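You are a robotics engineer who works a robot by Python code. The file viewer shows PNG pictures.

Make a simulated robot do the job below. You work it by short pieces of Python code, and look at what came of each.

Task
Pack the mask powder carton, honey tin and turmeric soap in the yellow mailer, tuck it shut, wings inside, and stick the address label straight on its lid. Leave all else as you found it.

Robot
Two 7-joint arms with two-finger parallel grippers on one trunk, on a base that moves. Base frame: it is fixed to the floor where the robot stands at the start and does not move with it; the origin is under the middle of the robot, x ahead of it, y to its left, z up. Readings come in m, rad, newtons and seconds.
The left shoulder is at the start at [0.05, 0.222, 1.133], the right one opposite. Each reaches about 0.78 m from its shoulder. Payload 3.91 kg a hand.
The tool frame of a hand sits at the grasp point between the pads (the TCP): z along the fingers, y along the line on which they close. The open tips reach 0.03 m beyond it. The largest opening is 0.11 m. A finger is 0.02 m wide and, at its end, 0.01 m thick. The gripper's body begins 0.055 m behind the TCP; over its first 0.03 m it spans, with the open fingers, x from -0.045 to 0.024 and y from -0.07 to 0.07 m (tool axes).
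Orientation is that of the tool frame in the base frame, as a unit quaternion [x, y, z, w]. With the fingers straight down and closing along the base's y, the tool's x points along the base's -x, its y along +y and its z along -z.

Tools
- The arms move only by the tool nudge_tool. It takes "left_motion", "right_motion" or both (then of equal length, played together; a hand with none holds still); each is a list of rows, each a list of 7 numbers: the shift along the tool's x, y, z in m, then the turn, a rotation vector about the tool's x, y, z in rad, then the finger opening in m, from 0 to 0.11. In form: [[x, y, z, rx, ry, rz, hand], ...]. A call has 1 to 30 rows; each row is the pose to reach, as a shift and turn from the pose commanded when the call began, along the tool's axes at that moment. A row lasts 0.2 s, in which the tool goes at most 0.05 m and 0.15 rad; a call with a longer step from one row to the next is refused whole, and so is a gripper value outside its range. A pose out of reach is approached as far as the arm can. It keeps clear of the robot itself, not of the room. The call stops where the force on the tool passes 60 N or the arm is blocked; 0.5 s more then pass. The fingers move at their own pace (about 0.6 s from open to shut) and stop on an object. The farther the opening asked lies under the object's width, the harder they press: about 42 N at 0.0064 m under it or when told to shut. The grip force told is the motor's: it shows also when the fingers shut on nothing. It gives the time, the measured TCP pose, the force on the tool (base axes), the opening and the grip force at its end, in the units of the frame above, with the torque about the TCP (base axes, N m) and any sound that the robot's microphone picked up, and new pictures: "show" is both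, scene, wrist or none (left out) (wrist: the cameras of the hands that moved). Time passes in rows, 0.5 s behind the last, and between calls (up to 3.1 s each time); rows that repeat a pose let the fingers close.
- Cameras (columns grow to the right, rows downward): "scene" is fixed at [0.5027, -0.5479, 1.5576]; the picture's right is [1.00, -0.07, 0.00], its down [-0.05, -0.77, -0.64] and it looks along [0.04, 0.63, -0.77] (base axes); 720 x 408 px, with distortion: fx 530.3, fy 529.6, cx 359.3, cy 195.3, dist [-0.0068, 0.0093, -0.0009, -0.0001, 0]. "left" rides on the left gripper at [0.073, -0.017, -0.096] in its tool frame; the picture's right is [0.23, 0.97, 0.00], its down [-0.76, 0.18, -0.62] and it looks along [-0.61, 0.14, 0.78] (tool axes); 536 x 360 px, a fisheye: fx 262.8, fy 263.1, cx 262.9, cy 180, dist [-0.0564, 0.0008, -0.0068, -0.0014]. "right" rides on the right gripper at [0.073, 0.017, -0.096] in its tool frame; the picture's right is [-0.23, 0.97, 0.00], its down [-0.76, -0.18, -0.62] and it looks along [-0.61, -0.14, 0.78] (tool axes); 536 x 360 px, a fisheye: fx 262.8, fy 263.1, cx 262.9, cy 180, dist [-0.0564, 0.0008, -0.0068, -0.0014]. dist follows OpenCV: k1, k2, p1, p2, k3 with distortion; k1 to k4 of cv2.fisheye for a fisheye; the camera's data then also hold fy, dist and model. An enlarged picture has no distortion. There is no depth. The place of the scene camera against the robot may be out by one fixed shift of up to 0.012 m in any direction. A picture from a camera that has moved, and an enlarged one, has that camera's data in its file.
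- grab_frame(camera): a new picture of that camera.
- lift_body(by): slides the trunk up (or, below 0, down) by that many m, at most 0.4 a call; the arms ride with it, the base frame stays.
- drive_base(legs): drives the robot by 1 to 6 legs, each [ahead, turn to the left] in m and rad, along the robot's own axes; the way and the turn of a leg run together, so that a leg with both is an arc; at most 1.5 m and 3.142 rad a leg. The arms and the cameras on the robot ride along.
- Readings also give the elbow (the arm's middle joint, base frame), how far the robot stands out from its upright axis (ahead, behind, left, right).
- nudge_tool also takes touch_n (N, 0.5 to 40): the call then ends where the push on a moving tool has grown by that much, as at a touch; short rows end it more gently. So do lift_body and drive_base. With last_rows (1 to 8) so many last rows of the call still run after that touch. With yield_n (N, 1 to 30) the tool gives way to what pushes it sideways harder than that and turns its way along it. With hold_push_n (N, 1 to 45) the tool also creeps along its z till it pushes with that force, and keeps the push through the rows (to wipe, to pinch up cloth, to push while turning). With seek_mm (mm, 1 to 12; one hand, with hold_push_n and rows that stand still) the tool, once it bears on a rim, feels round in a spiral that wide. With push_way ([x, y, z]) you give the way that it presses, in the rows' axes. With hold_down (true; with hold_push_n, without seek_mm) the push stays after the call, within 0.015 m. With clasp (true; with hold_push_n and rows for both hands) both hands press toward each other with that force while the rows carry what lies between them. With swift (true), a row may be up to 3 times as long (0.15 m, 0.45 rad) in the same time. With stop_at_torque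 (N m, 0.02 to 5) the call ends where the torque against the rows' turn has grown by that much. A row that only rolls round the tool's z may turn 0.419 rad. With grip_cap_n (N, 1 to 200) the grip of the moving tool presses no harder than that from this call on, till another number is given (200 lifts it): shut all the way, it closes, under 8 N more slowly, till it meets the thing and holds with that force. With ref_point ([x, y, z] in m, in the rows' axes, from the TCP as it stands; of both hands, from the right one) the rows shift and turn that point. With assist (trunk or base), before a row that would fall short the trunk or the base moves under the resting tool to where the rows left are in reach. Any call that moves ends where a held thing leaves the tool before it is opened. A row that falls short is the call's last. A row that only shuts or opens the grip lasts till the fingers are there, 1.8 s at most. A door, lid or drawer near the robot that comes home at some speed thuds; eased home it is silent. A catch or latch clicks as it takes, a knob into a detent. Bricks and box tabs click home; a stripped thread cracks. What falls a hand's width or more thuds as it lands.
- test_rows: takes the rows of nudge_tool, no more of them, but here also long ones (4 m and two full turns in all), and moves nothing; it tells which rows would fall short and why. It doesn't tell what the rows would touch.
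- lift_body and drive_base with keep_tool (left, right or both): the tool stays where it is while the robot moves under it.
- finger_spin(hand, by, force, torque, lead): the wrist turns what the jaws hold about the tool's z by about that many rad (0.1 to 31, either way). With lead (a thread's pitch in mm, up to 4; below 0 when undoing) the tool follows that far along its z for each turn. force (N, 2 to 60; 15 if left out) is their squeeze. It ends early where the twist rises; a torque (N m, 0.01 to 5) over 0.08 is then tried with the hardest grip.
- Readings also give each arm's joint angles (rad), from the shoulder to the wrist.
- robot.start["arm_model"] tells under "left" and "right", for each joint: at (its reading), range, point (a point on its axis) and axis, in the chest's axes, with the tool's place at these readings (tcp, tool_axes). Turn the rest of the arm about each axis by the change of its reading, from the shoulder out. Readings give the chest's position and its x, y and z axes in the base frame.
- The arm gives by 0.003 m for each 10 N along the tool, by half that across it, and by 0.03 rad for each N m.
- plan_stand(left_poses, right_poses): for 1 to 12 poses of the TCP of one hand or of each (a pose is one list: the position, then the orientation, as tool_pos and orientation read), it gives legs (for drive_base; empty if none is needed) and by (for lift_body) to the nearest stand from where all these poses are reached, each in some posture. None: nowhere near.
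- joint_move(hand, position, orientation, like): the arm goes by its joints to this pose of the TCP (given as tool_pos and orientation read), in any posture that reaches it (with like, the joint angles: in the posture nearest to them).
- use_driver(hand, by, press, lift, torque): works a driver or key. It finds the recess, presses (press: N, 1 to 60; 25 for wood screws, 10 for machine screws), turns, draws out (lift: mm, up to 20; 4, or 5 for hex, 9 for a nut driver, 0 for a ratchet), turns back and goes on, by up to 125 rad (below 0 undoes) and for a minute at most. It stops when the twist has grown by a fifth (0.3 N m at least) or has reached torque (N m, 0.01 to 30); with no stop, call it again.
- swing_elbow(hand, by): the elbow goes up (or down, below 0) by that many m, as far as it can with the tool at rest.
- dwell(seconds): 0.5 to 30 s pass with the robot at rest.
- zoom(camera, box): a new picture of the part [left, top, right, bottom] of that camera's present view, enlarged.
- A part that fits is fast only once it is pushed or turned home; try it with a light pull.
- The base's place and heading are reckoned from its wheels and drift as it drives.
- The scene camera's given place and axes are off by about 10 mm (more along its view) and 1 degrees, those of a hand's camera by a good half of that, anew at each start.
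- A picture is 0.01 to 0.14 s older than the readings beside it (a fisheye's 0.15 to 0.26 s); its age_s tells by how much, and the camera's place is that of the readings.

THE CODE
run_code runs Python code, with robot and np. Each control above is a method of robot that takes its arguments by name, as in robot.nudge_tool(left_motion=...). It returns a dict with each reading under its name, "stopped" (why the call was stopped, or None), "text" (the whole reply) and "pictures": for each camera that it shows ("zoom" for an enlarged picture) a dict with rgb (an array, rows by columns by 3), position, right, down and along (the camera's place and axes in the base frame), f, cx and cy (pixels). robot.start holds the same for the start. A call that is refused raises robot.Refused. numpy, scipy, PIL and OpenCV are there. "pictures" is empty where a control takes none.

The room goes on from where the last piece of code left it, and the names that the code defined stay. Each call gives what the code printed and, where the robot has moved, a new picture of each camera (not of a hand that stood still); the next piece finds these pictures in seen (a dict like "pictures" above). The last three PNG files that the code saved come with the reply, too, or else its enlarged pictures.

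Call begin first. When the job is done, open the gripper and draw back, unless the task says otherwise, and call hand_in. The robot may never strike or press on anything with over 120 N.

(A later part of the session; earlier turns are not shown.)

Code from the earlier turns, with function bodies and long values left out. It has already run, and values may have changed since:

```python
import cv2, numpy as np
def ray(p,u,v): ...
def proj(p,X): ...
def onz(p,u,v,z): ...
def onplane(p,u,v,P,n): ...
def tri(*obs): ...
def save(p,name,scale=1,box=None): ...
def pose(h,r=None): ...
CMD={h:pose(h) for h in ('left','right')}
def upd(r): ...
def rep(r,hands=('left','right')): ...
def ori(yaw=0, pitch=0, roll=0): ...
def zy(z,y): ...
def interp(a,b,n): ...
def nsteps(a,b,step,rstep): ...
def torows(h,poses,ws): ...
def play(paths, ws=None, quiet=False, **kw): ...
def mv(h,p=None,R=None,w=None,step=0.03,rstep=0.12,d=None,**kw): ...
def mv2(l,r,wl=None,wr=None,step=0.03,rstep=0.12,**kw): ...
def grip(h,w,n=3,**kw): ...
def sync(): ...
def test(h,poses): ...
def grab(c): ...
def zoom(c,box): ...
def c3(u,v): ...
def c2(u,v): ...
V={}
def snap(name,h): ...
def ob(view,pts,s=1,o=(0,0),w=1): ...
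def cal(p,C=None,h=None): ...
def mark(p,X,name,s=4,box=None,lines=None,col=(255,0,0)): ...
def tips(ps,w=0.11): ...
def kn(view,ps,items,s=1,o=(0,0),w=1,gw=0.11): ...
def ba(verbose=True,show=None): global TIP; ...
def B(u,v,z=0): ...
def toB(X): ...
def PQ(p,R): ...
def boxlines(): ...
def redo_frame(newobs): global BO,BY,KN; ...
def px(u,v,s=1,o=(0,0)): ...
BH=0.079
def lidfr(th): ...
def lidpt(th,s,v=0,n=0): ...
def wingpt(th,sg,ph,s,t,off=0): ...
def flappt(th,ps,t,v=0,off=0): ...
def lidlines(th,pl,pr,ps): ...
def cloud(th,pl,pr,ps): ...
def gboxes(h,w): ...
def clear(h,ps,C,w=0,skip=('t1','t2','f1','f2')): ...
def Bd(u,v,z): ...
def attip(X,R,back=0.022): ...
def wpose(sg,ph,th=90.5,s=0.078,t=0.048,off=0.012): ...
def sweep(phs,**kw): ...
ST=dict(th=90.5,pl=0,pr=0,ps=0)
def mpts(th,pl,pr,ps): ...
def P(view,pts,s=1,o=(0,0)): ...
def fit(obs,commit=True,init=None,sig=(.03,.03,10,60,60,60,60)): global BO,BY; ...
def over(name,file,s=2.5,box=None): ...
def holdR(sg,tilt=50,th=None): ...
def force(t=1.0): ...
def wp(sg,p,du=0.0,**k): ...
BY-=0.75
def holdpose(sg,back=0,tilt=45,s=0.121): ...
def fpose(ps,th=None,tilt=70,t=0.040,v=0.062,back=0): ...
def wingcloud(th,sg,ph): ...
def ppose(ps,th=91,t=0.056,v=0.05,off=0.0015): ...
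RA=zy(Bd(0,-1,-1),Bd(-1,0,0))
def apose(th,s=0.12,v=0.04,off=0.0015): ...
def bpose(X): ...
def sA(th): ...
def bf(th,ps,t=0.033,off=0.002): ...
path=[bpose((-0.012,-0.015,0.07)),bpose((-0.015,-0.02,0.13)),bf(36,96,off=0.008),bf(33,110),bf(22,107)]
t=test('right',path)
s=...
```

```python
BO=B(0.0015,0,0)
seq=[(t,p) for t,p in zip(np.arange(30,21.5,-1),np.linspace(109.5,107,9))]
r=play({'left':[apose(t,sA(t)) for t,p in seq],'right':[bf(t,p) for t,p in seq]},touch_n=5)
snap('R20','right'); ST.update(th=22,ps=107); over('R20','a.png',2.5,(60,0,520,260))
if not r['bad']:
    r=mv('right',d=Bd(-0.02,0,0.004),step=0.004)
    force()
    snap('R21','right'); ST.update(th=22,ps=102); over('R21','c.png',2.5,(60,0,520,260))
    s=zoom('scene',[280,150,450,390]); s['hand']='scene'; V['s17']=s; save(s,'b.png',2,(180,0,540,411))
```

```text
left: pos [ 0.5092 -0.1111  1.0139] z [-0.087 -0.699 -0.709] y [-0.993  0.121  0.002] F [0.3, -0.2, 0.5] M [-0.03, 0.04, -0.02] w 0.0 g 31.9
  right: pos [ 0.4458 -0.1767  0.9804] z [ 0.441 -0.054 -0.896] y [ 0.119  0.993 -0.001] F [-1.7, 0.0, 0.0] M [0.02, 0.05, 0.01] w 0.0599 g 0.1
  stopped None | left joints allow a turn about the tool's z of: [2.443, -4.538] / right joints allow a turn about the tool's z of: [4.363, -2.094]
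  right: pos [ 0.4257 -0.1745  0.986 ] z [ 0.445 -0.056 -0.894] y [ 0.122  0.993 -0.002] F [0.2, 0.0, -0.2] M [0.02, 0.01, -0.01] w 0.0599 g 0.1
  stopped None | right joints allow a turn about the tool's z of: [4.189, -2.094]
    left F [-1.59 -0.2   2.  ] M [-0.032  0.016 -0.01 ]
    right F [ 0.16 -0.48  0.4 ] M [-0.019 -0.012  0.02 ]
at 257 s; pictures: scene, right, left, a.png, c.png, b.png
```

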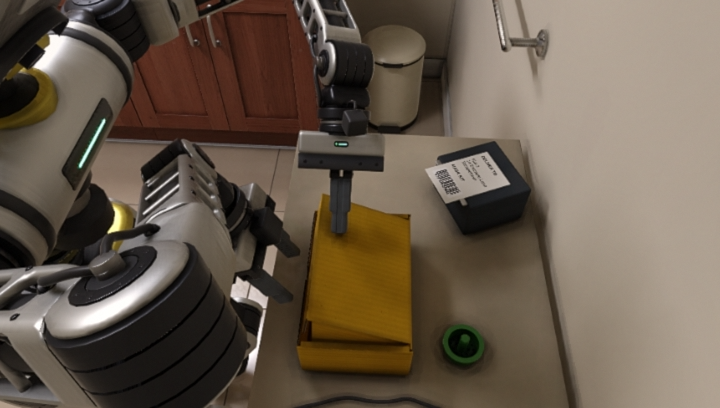

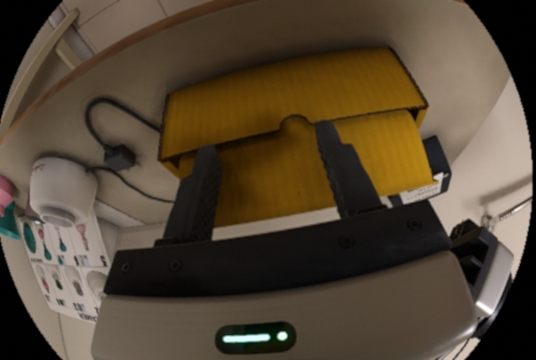

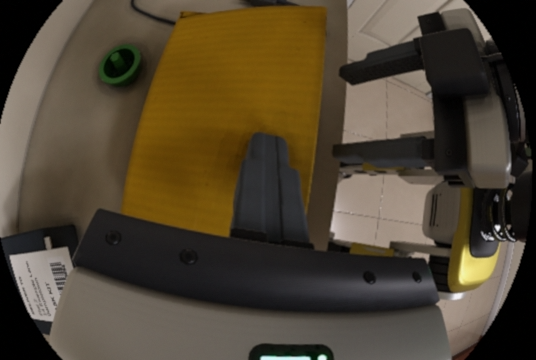

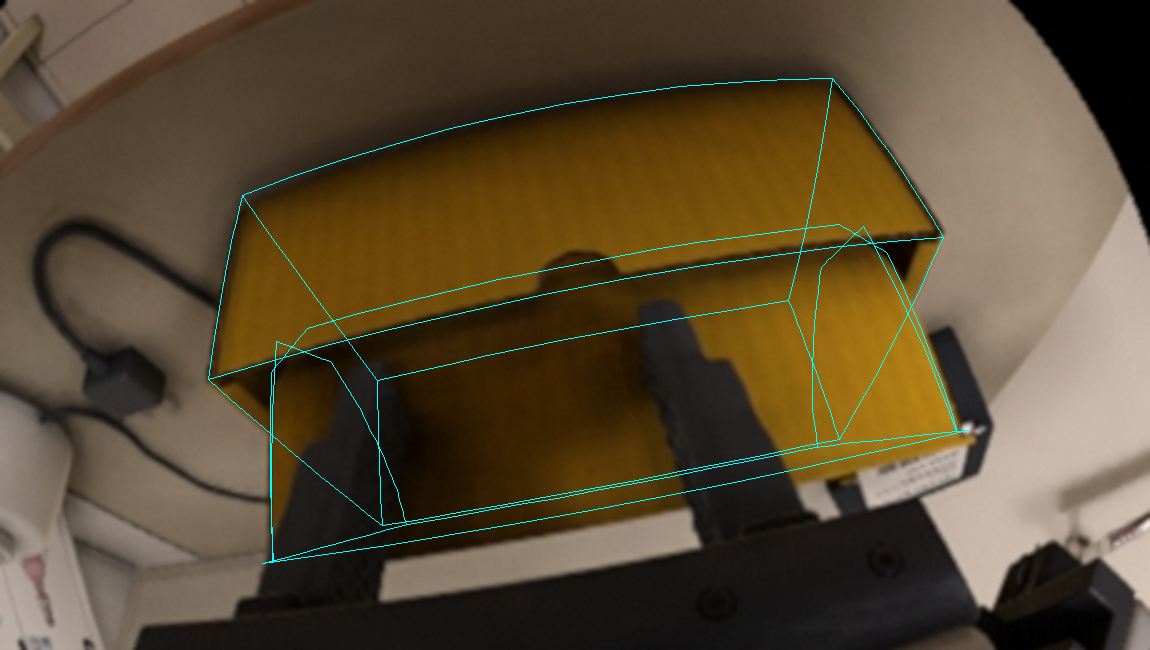

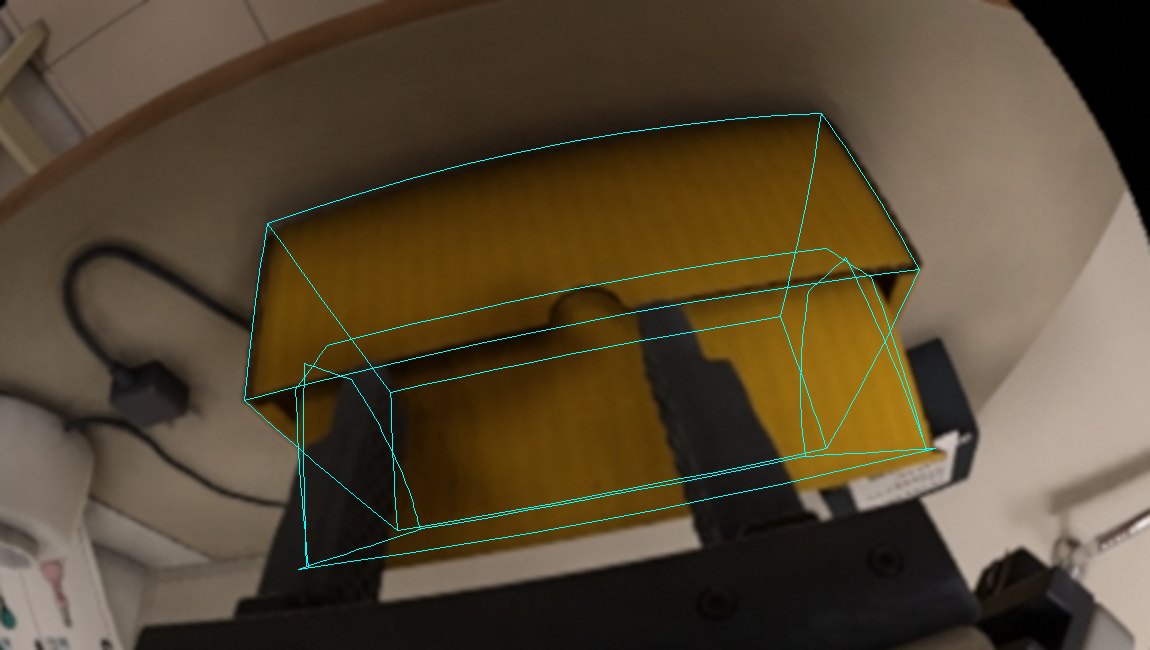

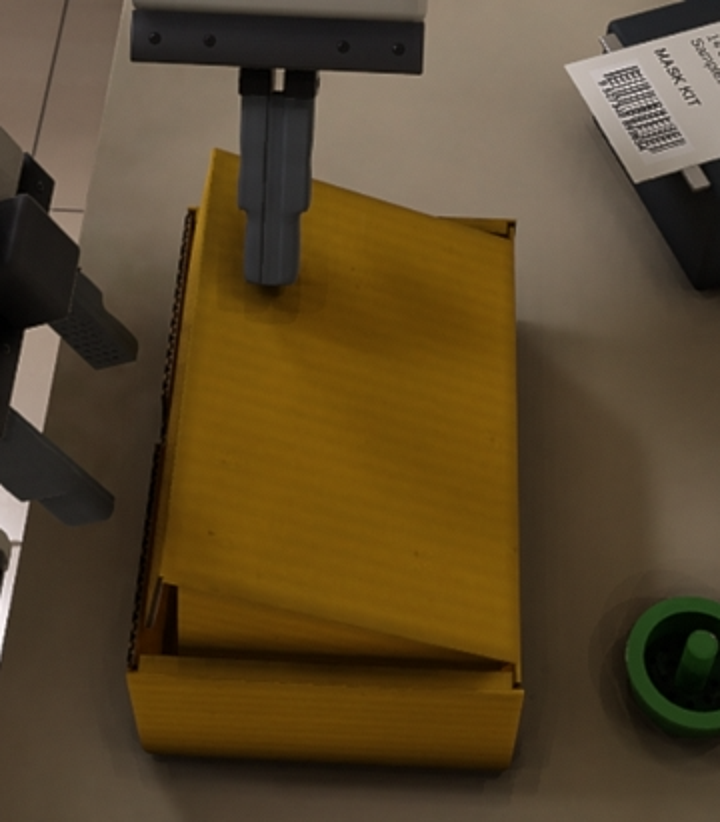

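```python
r=play({'left':[apose(t,sA(t)) for t in np.arange(21,5,-1.0)]},touch_n=8)
force()
if not r['bad']:
    r=play({'left':[apose(t,sA(max(t,0))) for t in np.arange(5.5,-3.1,-0.5)]},touch_n=8)
    force()
    print(toB(pose('left')[0]+RA.apply([-0.008,0.009,0.028])))
s=zoom('scene',[280,190,450,390]); s['hand']='scene'; V['s18']=s; save(s,'b.png',2,(160,0,560,411))
snap('R22','right'); save(V['R22'],'a.png',3,(120,20,480,240))
```

```text
left: pos [ 0.5023 -0.11    0.9816] z [-0.086 -0.7   -0.709] y [-0.993  0.121  0.   ] F [0.1, 0.0, 0.3] M [-0.04, 0.03, 0.0] w 0.0 g 32.2
  stopped None | left joints allow a turn about the tool's z of: [2.443, -4.712]
    left F [-0.19 -0.12  1.  ] M [-0.04  -0.005  0.   ]
    right F [ 0.42 -0.15 -0.4 ] M [ 0.021 -0.007 -0.01 ]
  left: pos [ 0.501  -0.1098  0.9641] z [-0.086 -0.7   -0.709] y [-0.993  0.121  0.   ] F [1.1, 0.0, 1.6] M [-0.03, 0.02, 0.0] w 0.0 g 32.5
  stopped None | left joints allow a turn about the tool's z of: [2.443, -4.712]
    left F [-0.24  0.27  0.9 ] M [-0.021  0.007  0.   ]
    right F [ 0.42 -0.15 -0.1 ] M [ 0.007  0.021 -0.02 ]
[0.0258 0.0402 0.0779]
at 267 s; pictures: scene, left, b.png, a.png
```

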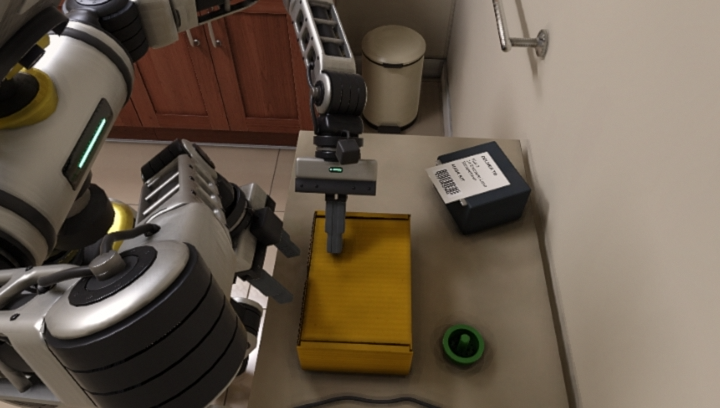

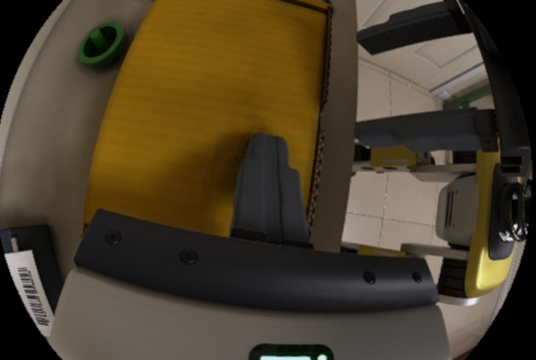

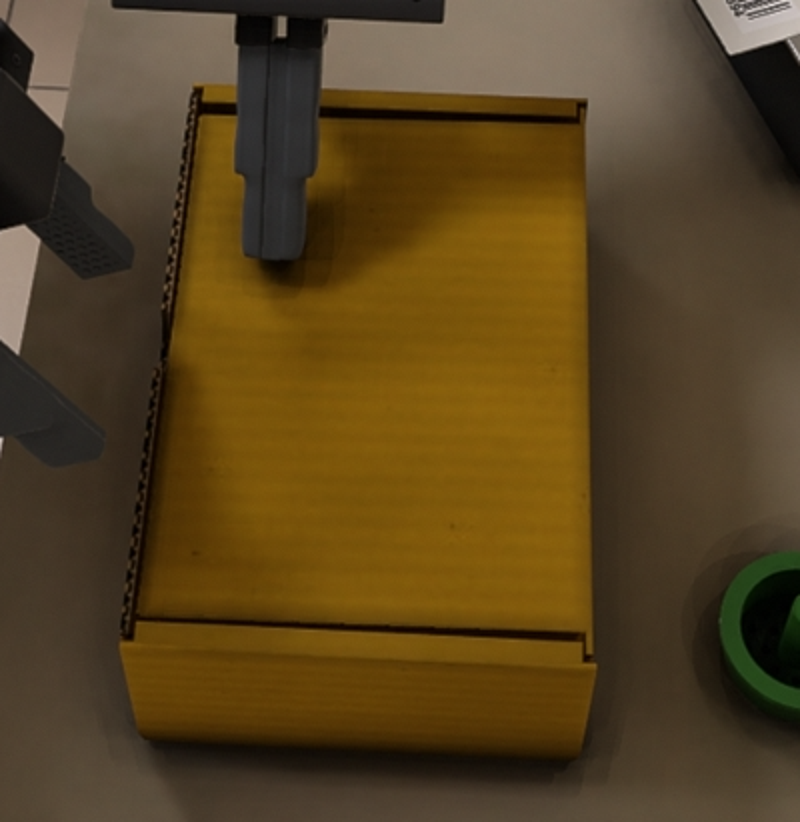

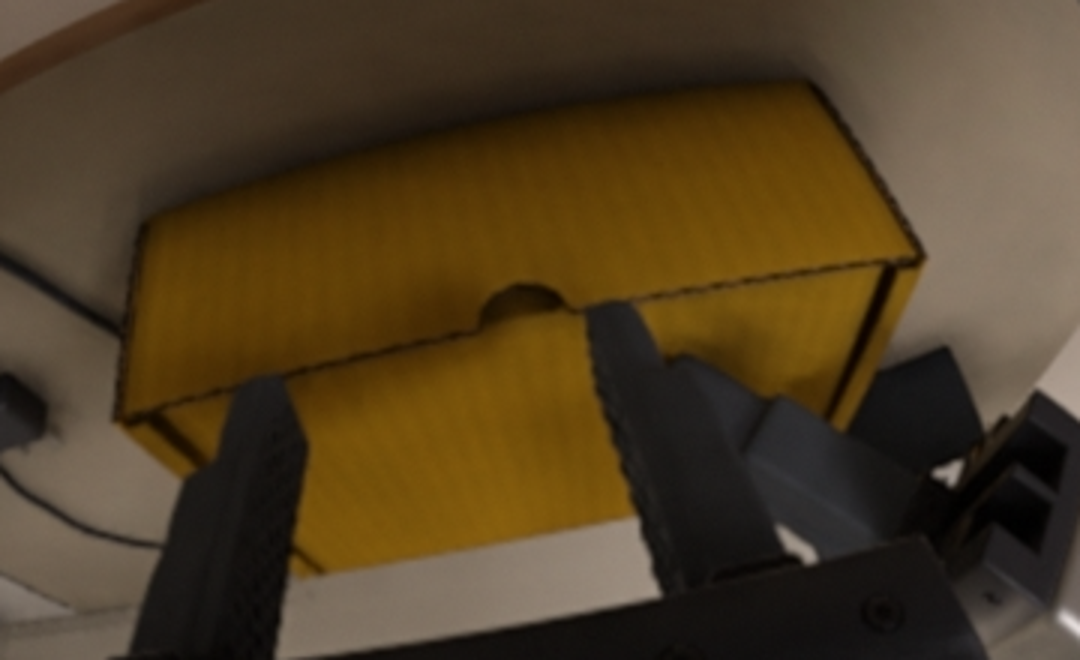

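```python
def tipA(): return toB(pose('left')[0]+RA.apply([-0.008,0.009,0.028]))
r=mv('left',d=[0,0,-0.006],step=0.0005,touch_n=4); print(tipA()); force()
s=zoom('scene',[280,190,450,390]); s['hand']='scene'; V['s19']=s; save(s,'b.png',2,(160,0,560,411))
```

```text
left: pos [ 0.5008 -0.1102  0.9636] z [-0.086 -0.7   -0.709] y [-0.993  0.121  0.   ] F [0.5, -0.8, 1.2] M [-0.02, -0.01, -0.02] w 0.0 g 32.8
  stopped stopped in row 6 (left hand): the force on the tool changed by as much as was asked; the commanded pose now lies on the row's line, as far along as the tool got | left joints allow a turn about the tool's z of: [2.443, -4.712] / stopped in row 6 (left hand): the force on the tool changed by as much as was asked; the commanded pose now lies on the row's line, as far along as the tool got
[0.0257 0.0398 0.0774]
    left F [-0.09 -0.11  1.1 ] M [0.019 0.012 0.   ]
    right F [ 0.58  0.17 -0.3 ] M [0.038 0.015 0.02 ]
at 269 s; pictures: scene, b.png
```

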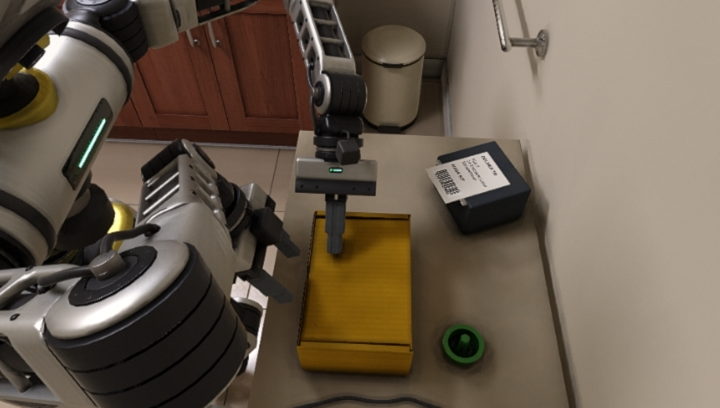

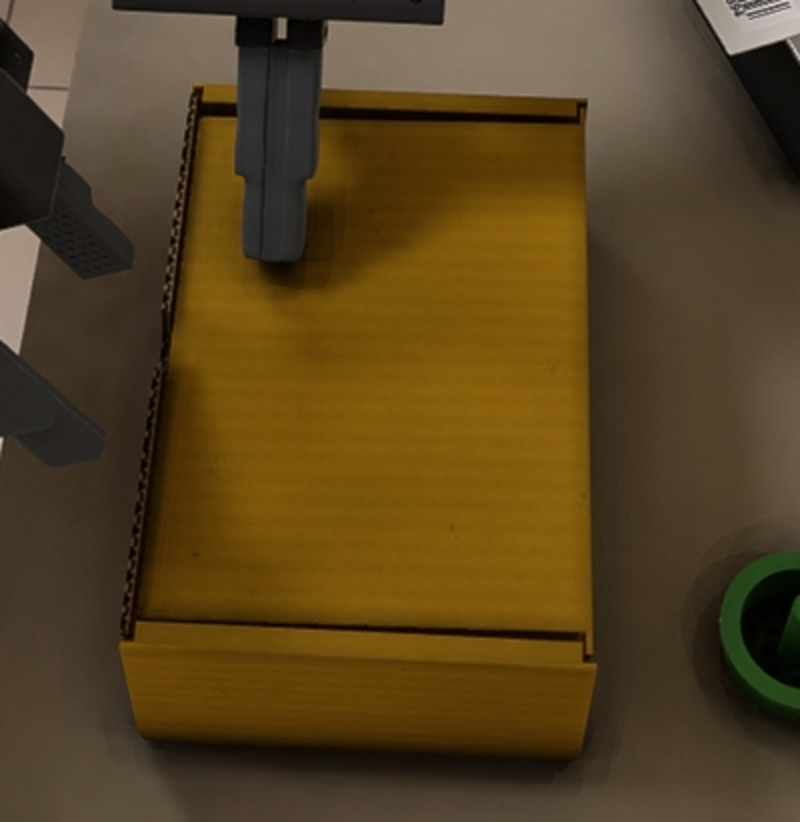

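```python
r=mv('left',d=[0,0,0.015],step=0.0015); print(tipA()); force(3)
s=zoom('scene',[280,190,450,390]); s['hand']='scene'; V['s20']=s; save(s,'b.png',2,(160,0,560,411))
snap('R23','right'); save(V['R23'],'a.png',3,(120,20,480,240))
```

```text
left: pos [ 0.502  -0.1095  0.9772] z [-0.086 -0.7   -0.709] y [-0.993  0.121  0.   ] F [0.3, -0.4, 0.4] M [0.01, -0.04, 0.03] w 0.0 g 32.3
  stopped None | left joints allow a turn about the tool's z of: [2.443, -4.712]
[0.0268 0.0407 0.091 ]
    left F [0.66 0.38 0.4 ] M [-0.019 -0.012 -0.01 ]
    right F [0.12 0.62 0.2 ] M [ 0.003  0.061 -0.01 ]
at 275 s; pictures: scene, left, b.png, a.png
```

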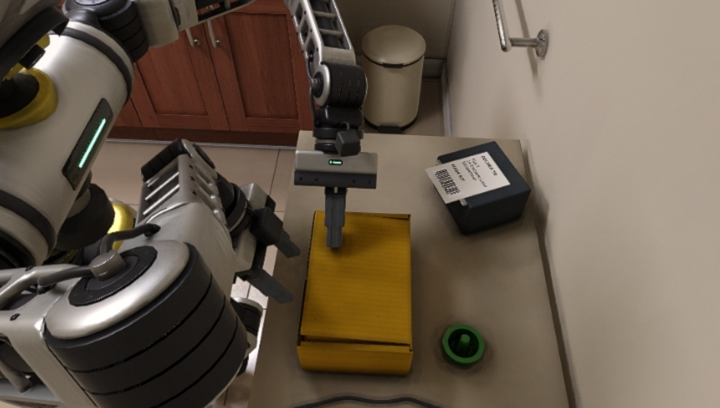

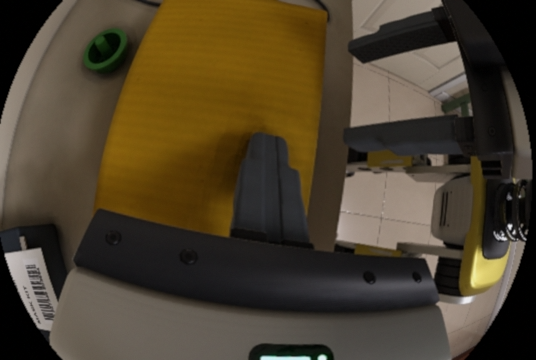

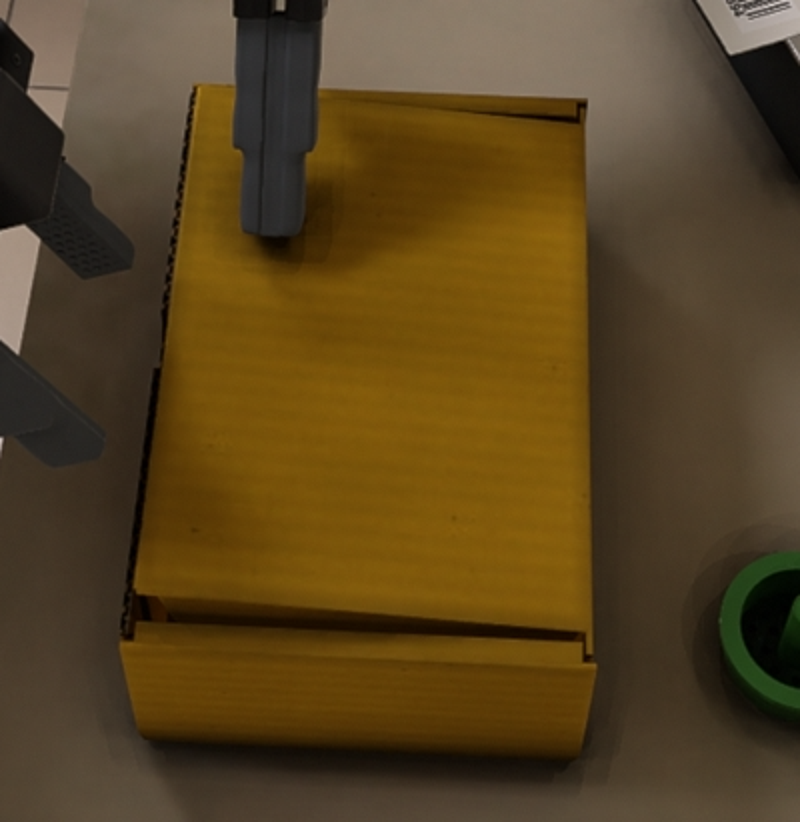

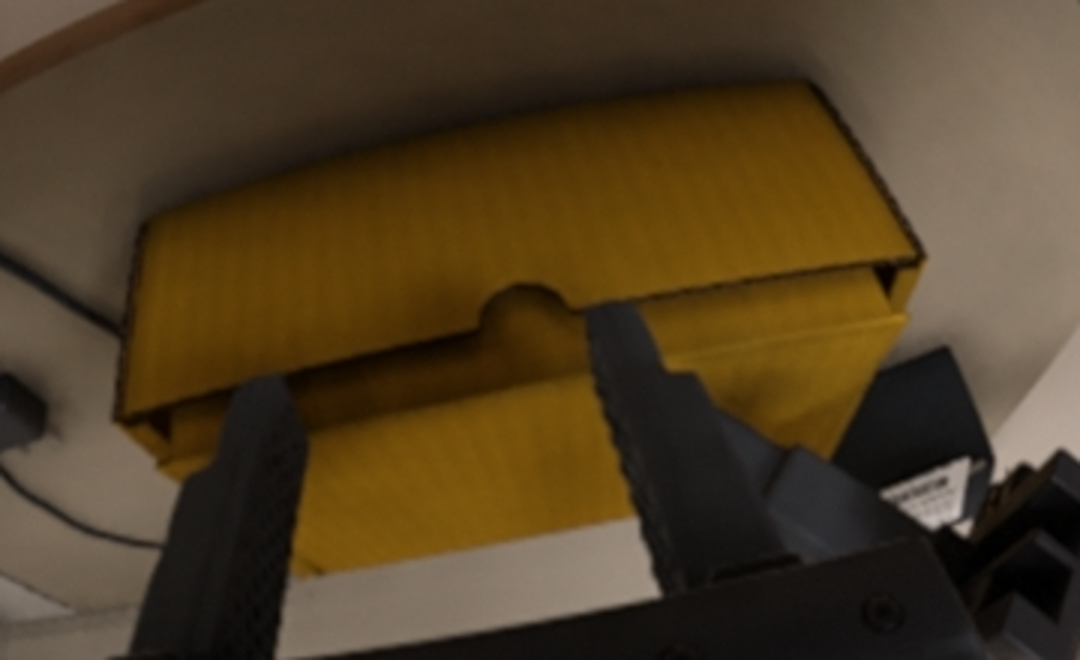

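```python
r=mv('left',d=[0,0,-0.0135],step=0.003,quiet=True)
for i in range(6):
    r=mv('left',d=[0,0,-0.0012],step=0.0004,quiet=True)
    r2=robot.dwell(seconds=0.6); upd(r2)
    print(i,tipA(),r2['left_ft_force'],[l for l in (r['text']+'\n'+r2['text']).split('\n') if 'sound' in l or 'click' in l or 'hear' in l])
    if r2['left_ft_force'][2]>16: break
s=zoom('scene',[280,190,450,390]); s['hand']='scene'; V['s21']=s; save(s,'b.png',2,(160,0,560,411))
snap('R24','right'); save(V['R24'],'a.png',3,(120,20,480,240))
```

```text
0 [0.0263 0.0416 0.0754] [0.0, -0.4, 0.5] []
1 [0.0264 0.0411 0.0751] [0.5, 0.3, 2.6] []
2 [0.0264 0.0412 0.075 ] [0.3, -0.2, 5.3] []
3 [0.026  0.04   0.0767] [0.0, 1.2, 6.9] []
4 [0.026  0.04   0.0766] [-0.2, 0.4, 8.3] []
5 [0.0259 0.0401 0.0765] [0.0, 1.3, 10.8] []
at 284 s; pictures: scene, left, b.png, a.png
```

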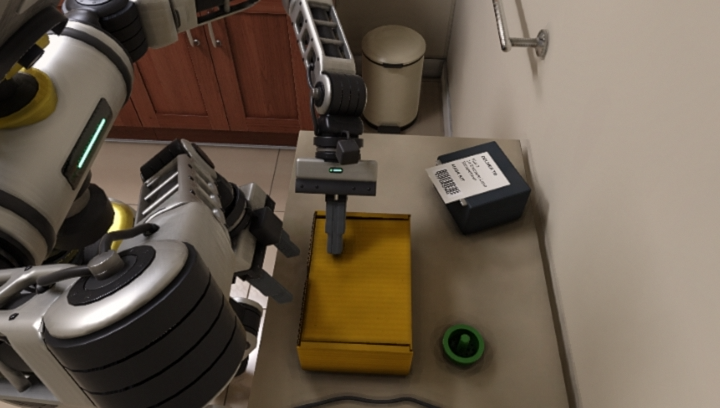

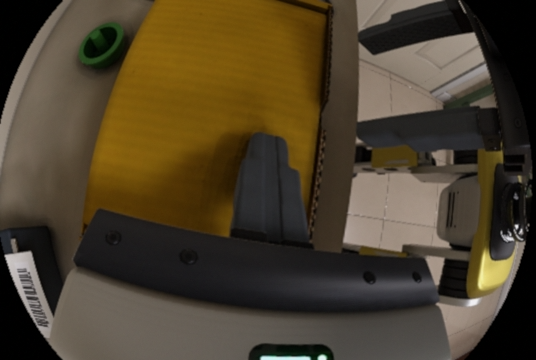

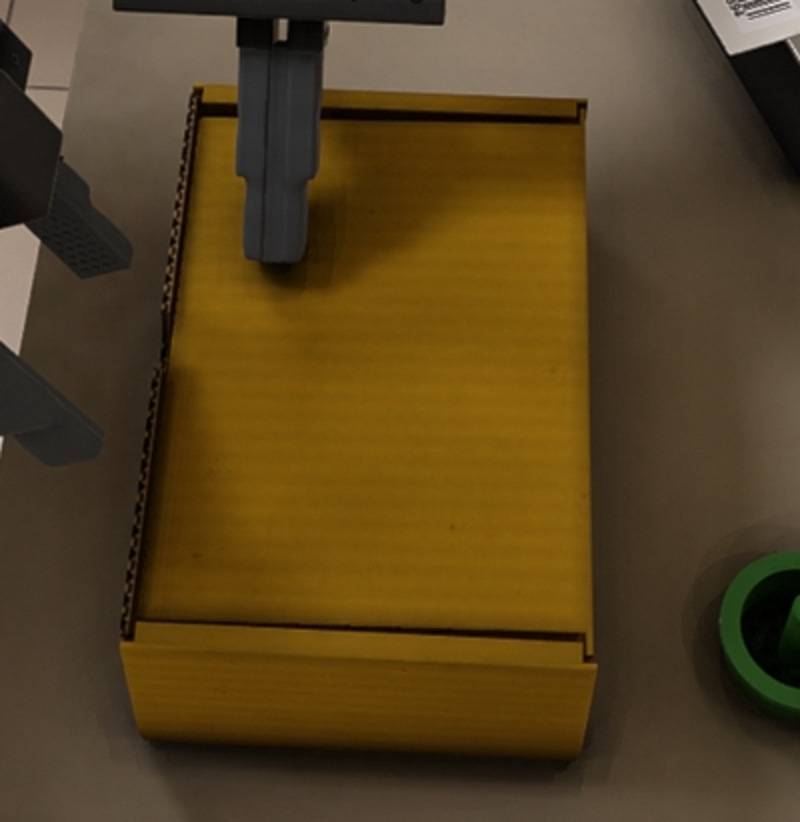

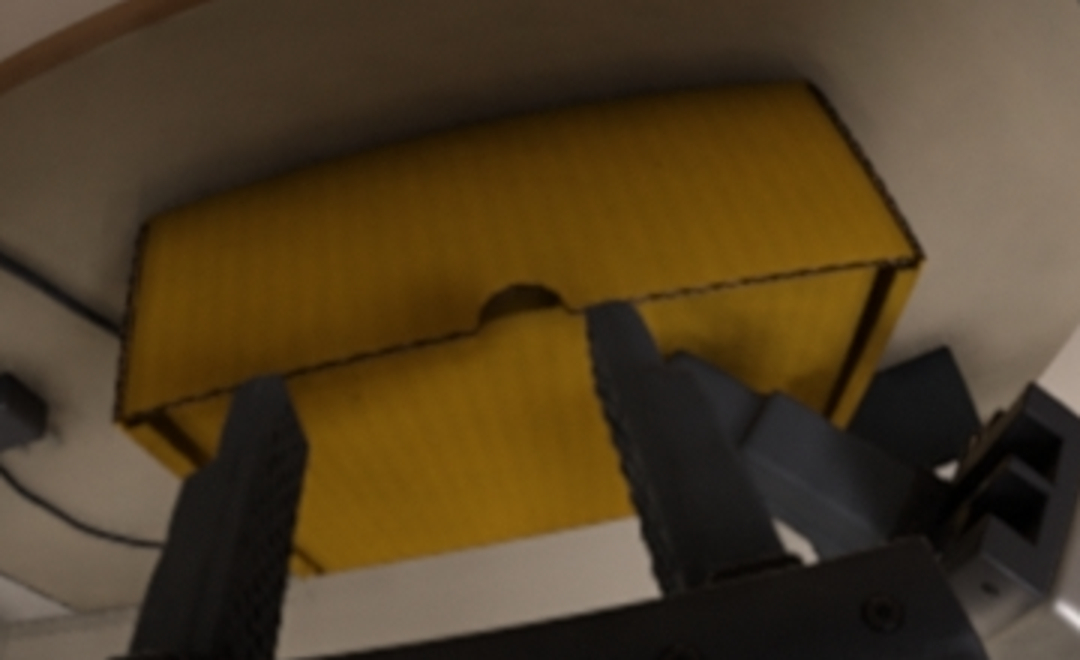

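```python
r=robot.dwell(seconds=15); upd(r); print(r['left_ft_force'])
r=mv('left',d=[0,0,0.016],step=0.002,quiet=True); print(tipA()); force(2)
s=zoom('scene',[280,190,450,390]); save(s,'a.png',2,(160,0,560,411))
r=mv('left',d=[0,0,0.022],step=0.002,quiet=True); print(tipA()); force(2)
s=zoom('scene',[280,190,450,390]); s['hand']='scene'; V['s22']=s; save(s,'b.png',2,(160,0,560,411))
```

```text
[-1.1, 1.7, 10.9]
[0.0269 0.0394 0.0867]
    left F [ 0.06 -0.5   0.9 ] M [ 0.    0.   -0.01]
    right F [-0.04  0.3   0.6 ] M [-0.002  0.02   0.   ]
[0.0246 0.0398 0.1093]
    left F [-0.76  0.41  0.3 ] M [ 0.016  0.032 -0.01 ]
    right F [ 0.56 -0.43  0.1 ] M [ 0.031 -0.006 -0.02 ]
at 308 s; pictures: scene, left, a.png, b.png
```

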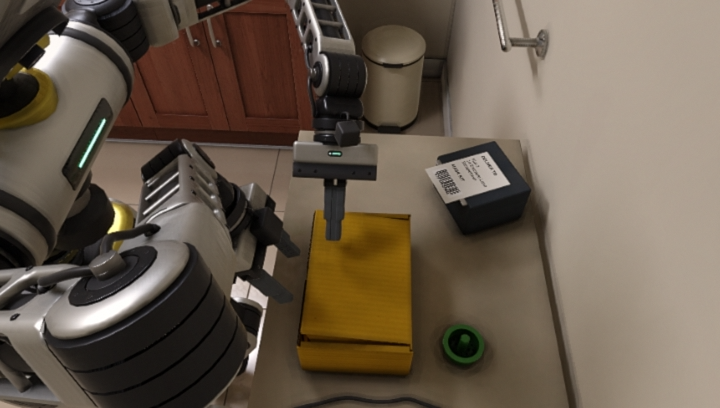

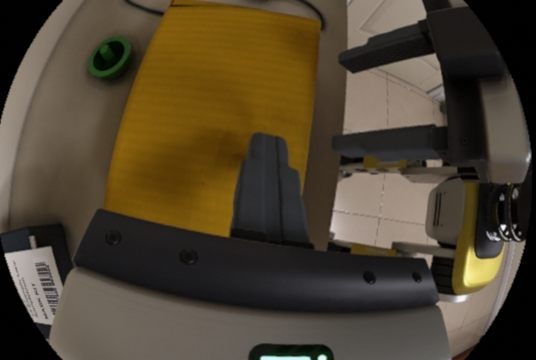

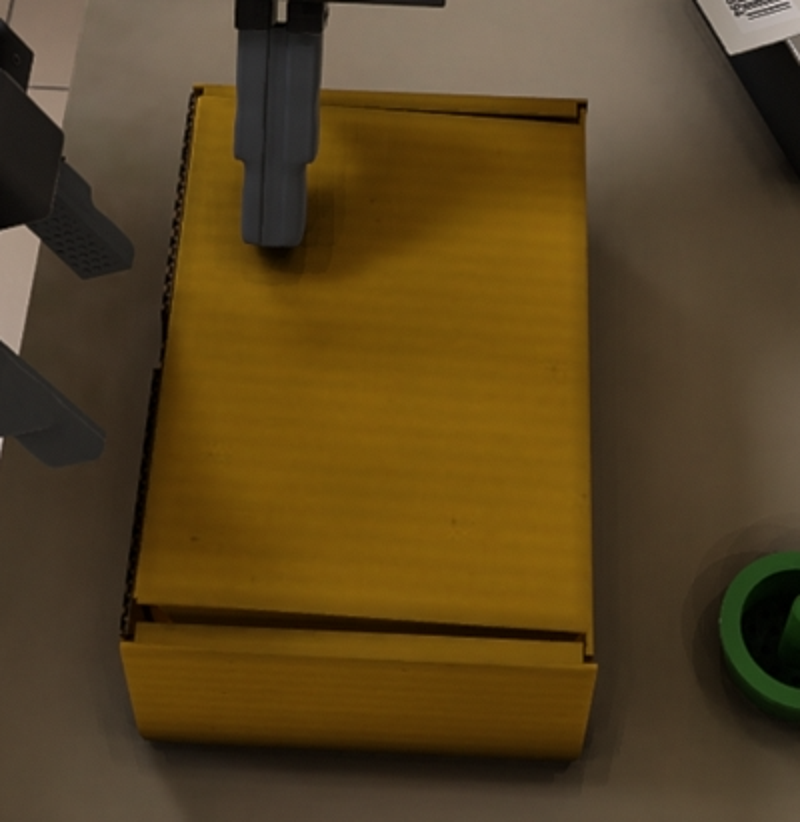

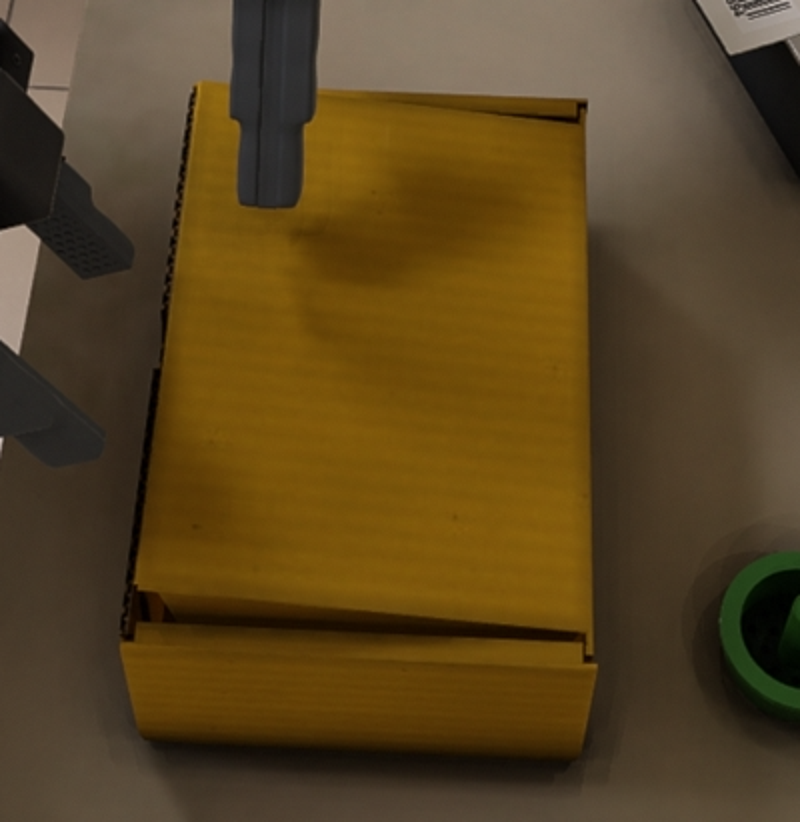

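```python
import time
PUP=CMD['left'][0].copy()
def press(n=4):
    r=mv('left',PUP+[0,0,-0.028],step=0.007,quiet=True)
    r=mv('left',PUP+[0,0,-0.0345],step=0.001,quiet=True)
press(); t0=time.time()
for i in range(4):
    r=robot.dwell(seconds=30); upd(r); print(r['left_ft_force'],tipA(),round(time.time()-t0))
r=mv('left',PUP,step=0.002,quiet=True); robot.dwell(seconds=3)
s=zoom('scene',[280,190,450,390]); s['hand']='scene'; V['s23']=s; save(s,'b.png',2,(160,0,560,411))
```

```text
[0.1, 0.7, 4.1] [0.0272 0.0402 0.075 ] 26
[0.0, 1.4, 4.5] [0.0273 0.0401 0.075 ] 54
[0.6, -0.1, 3.9] [0.0273 0.0401 0.075 ] 81
[0.5, 0.0, 3.8] [0.0273 0.04   0.075 ] 107
at 437 s; pictures: scene, b.png
```

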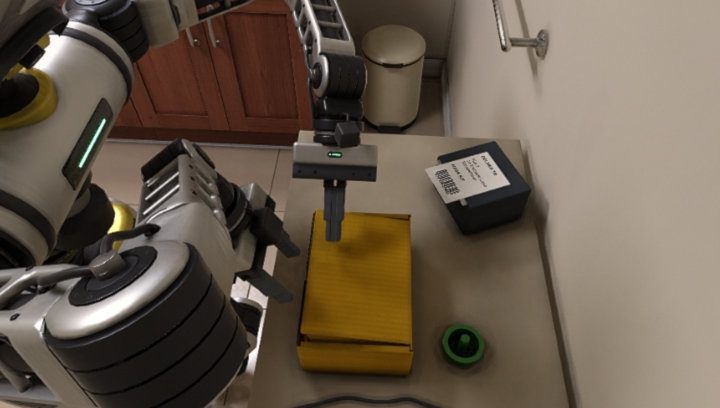

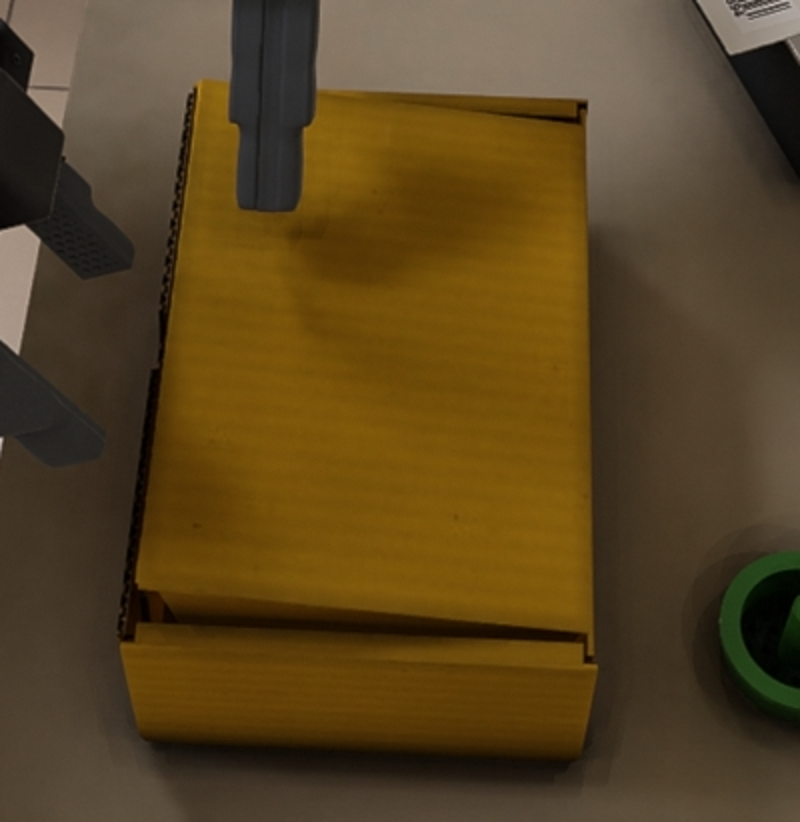

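```python
RH=zy(Bd(0,-np.sin(np.radians(35)),-np.cos(np.radians(35))),Bd(-1,0,0))
r=mv('left',B(0.06,0.15,0.16),RH,w=0.075,quiet=True)
ST.update(th=6.5,ps=97)
snap('L34','left'); save(V['L34'],'c.png',3,(100,0,460,240))
snap('R25','right'); save(V['R25'],'a.png',3,(120,20,480,240))
s=zoom('scene',[280,190,450,390]); s['hand']='scene'; V['s24']=s; over('s24','b.png',2,(160,0,560,411))
```

```text
at 439 s; pictures: scene, left, c.png, a.png, b.png
```

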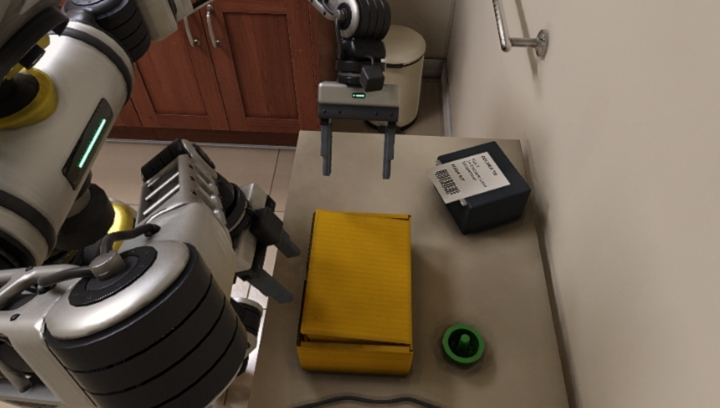

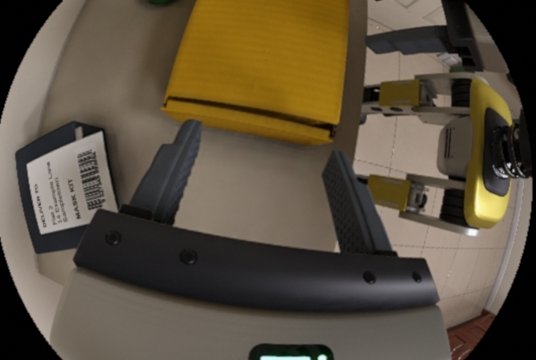

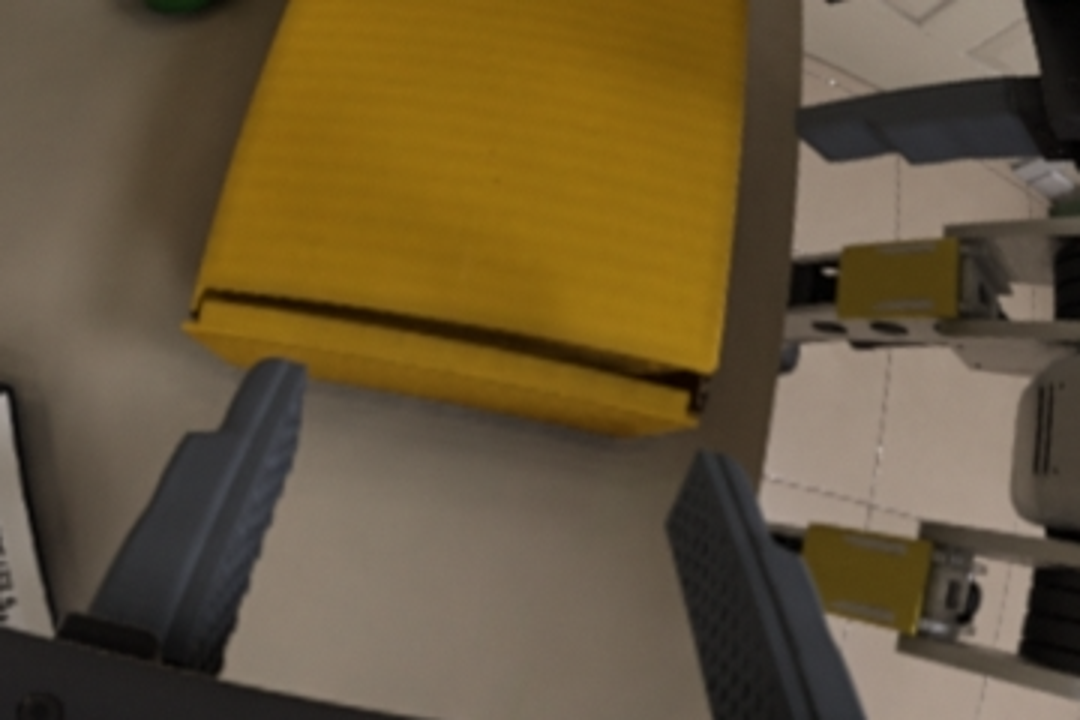

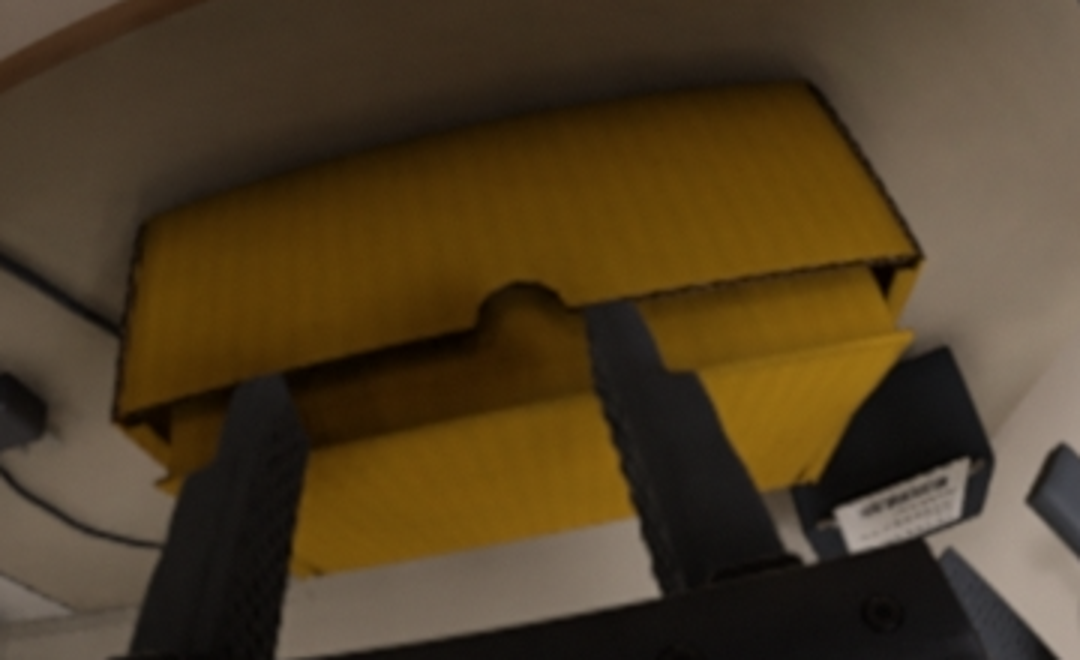

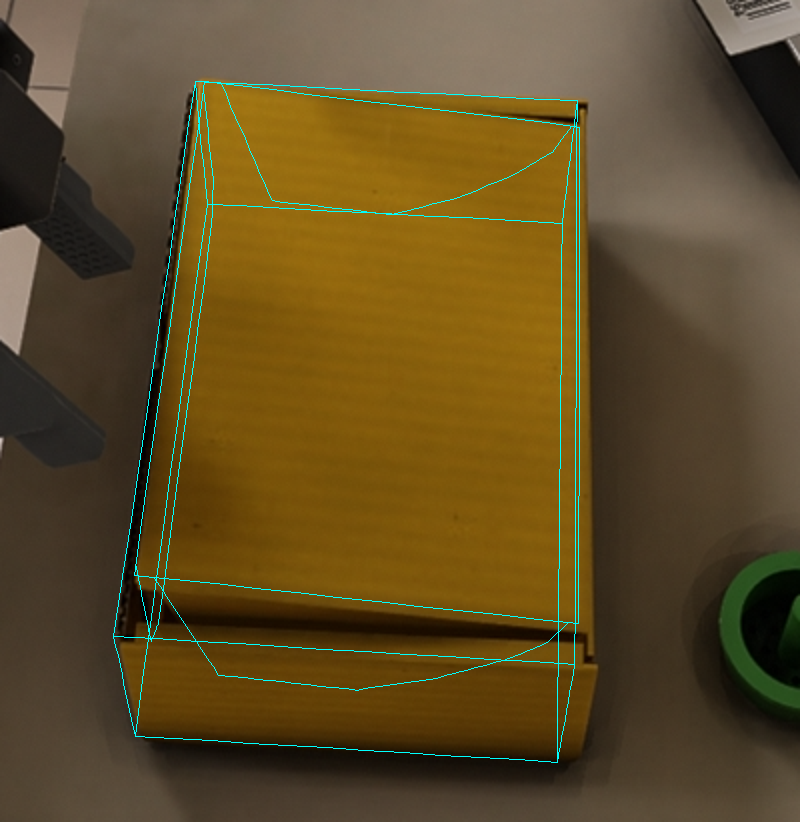

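```python
BW=0.1455
_m=mpts
def mpts(th,pl,pr,ps):
    M=_m(th,pl,pr,ps); M['bBL'][0]=M['bBR'][0]=M['gBL'][0]=M['gBR'][0]=BW; return M
oL=P('L34',dict(bFL=(700,424),bBL=(183,327),lidL=(718,374)),3,(100,0)); oR=P('R25',dict(bFL=(923,259),bFR=(113,421),lidL=(913,332),lidR=(157,484)),3,(120,20))
oS=P('s24',dict(bFL=(194,86),bFR=(120,642),bBL=(588,103),bBR=(597,664),lidR=(136,587)),2,(160,0))
for o in (oL,oR,oS): fit(o,commit=False)
fit(oL+oR+oS)
for n,(u,v) in dict(bFL=(700,424),bBL=(183,327)).items(): print(n,toB(onz(cal(V['L34']),*px(u,v,3,(100,0)),BO[2]+BH)))
```

```text
du,dv,dyaw [0.0001 0.0063 0.5204] th,pl,pr,ps [ 7.7 91.5 89.5 97. ] res [ 0.4  0.2 -0.2 -0.1 -0.1 -0.2]
du,dv,dyaw [-0.0006 -0.0004  0.7271] th,pl,pr,ps [ 7.  91.5 89.5 97. ] res [ 0.4  0.1  0.3  0.6  0.2  0.2 -0.7 -0.2]
du,dv,dyaw [ 0.0009 -0.0017  0.6861] th,pl,pr,ps [ 5.9 91.5 89.5 97. ] res [-0.2 -0.3  0.1  0.1  0.1 -0.5 -0.   0.5 -0.  -0. ]
du,dv,dyaw [ 0.0006 -0.0001  0.6118] th,pl,pr,ps [ 6.8 91.5 89.5 97. ] res [ 1.4 -8.2  1.4 -8.4 -0.1 -8.6  0.2  1.3  1.3  1.2 -0.5  0.3  0.4 -0.7 -0.1 -1.4 -0.1 -1.6 -0.  -1.5 -0.4 -1.  -0.1 -2.6]
bFL [0.0001 0.1145 0.079 ]
bBL [0.1451 0.1144 0.079 ]
at 439 s; pictures: none, as the robot has not moved
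```

```python
RH=zy(Bd(0,-np.sin(np.radians(35)),-np.cos(np.radians(35))),Bd(-1,0,0))
def hpose(v,z): return B(0.066,v,z)-RH.apply([0.009,0,0.028]),RH
r=mv('left',*hpose(0.110,0.094),w=0.08,step=0.012)
snap('L35','left'); p=cal(V['L35']); ps=pose('left')
mark(p,[ps[0]+ps[1].apply([0.009,y,0.028]) for y in(-.041,.041)],'c.png',3,(100,20,460,240),[(B(0,0.1145,BH),B(BW,0.1145,BH)),(B(0,0.1055,BH),B(BW,0.1055,BH))])
s=zoom('scene',[290,170,430,250])
```

```text
left: pos [ 0.5423 -0.0351  0.9703] z [-0.073 -0.576 -0.814] y [-0.992  0.124  0.002] F [0.2, -0.5, 0.4] M [-0.01, -0.01, 0.0] w 0.0805 g 0.0
  stopped None | left joints allow a turn about the tool's z of: [2.269, -4.189]
at 440 s; pictures: scene, left, c.png
```

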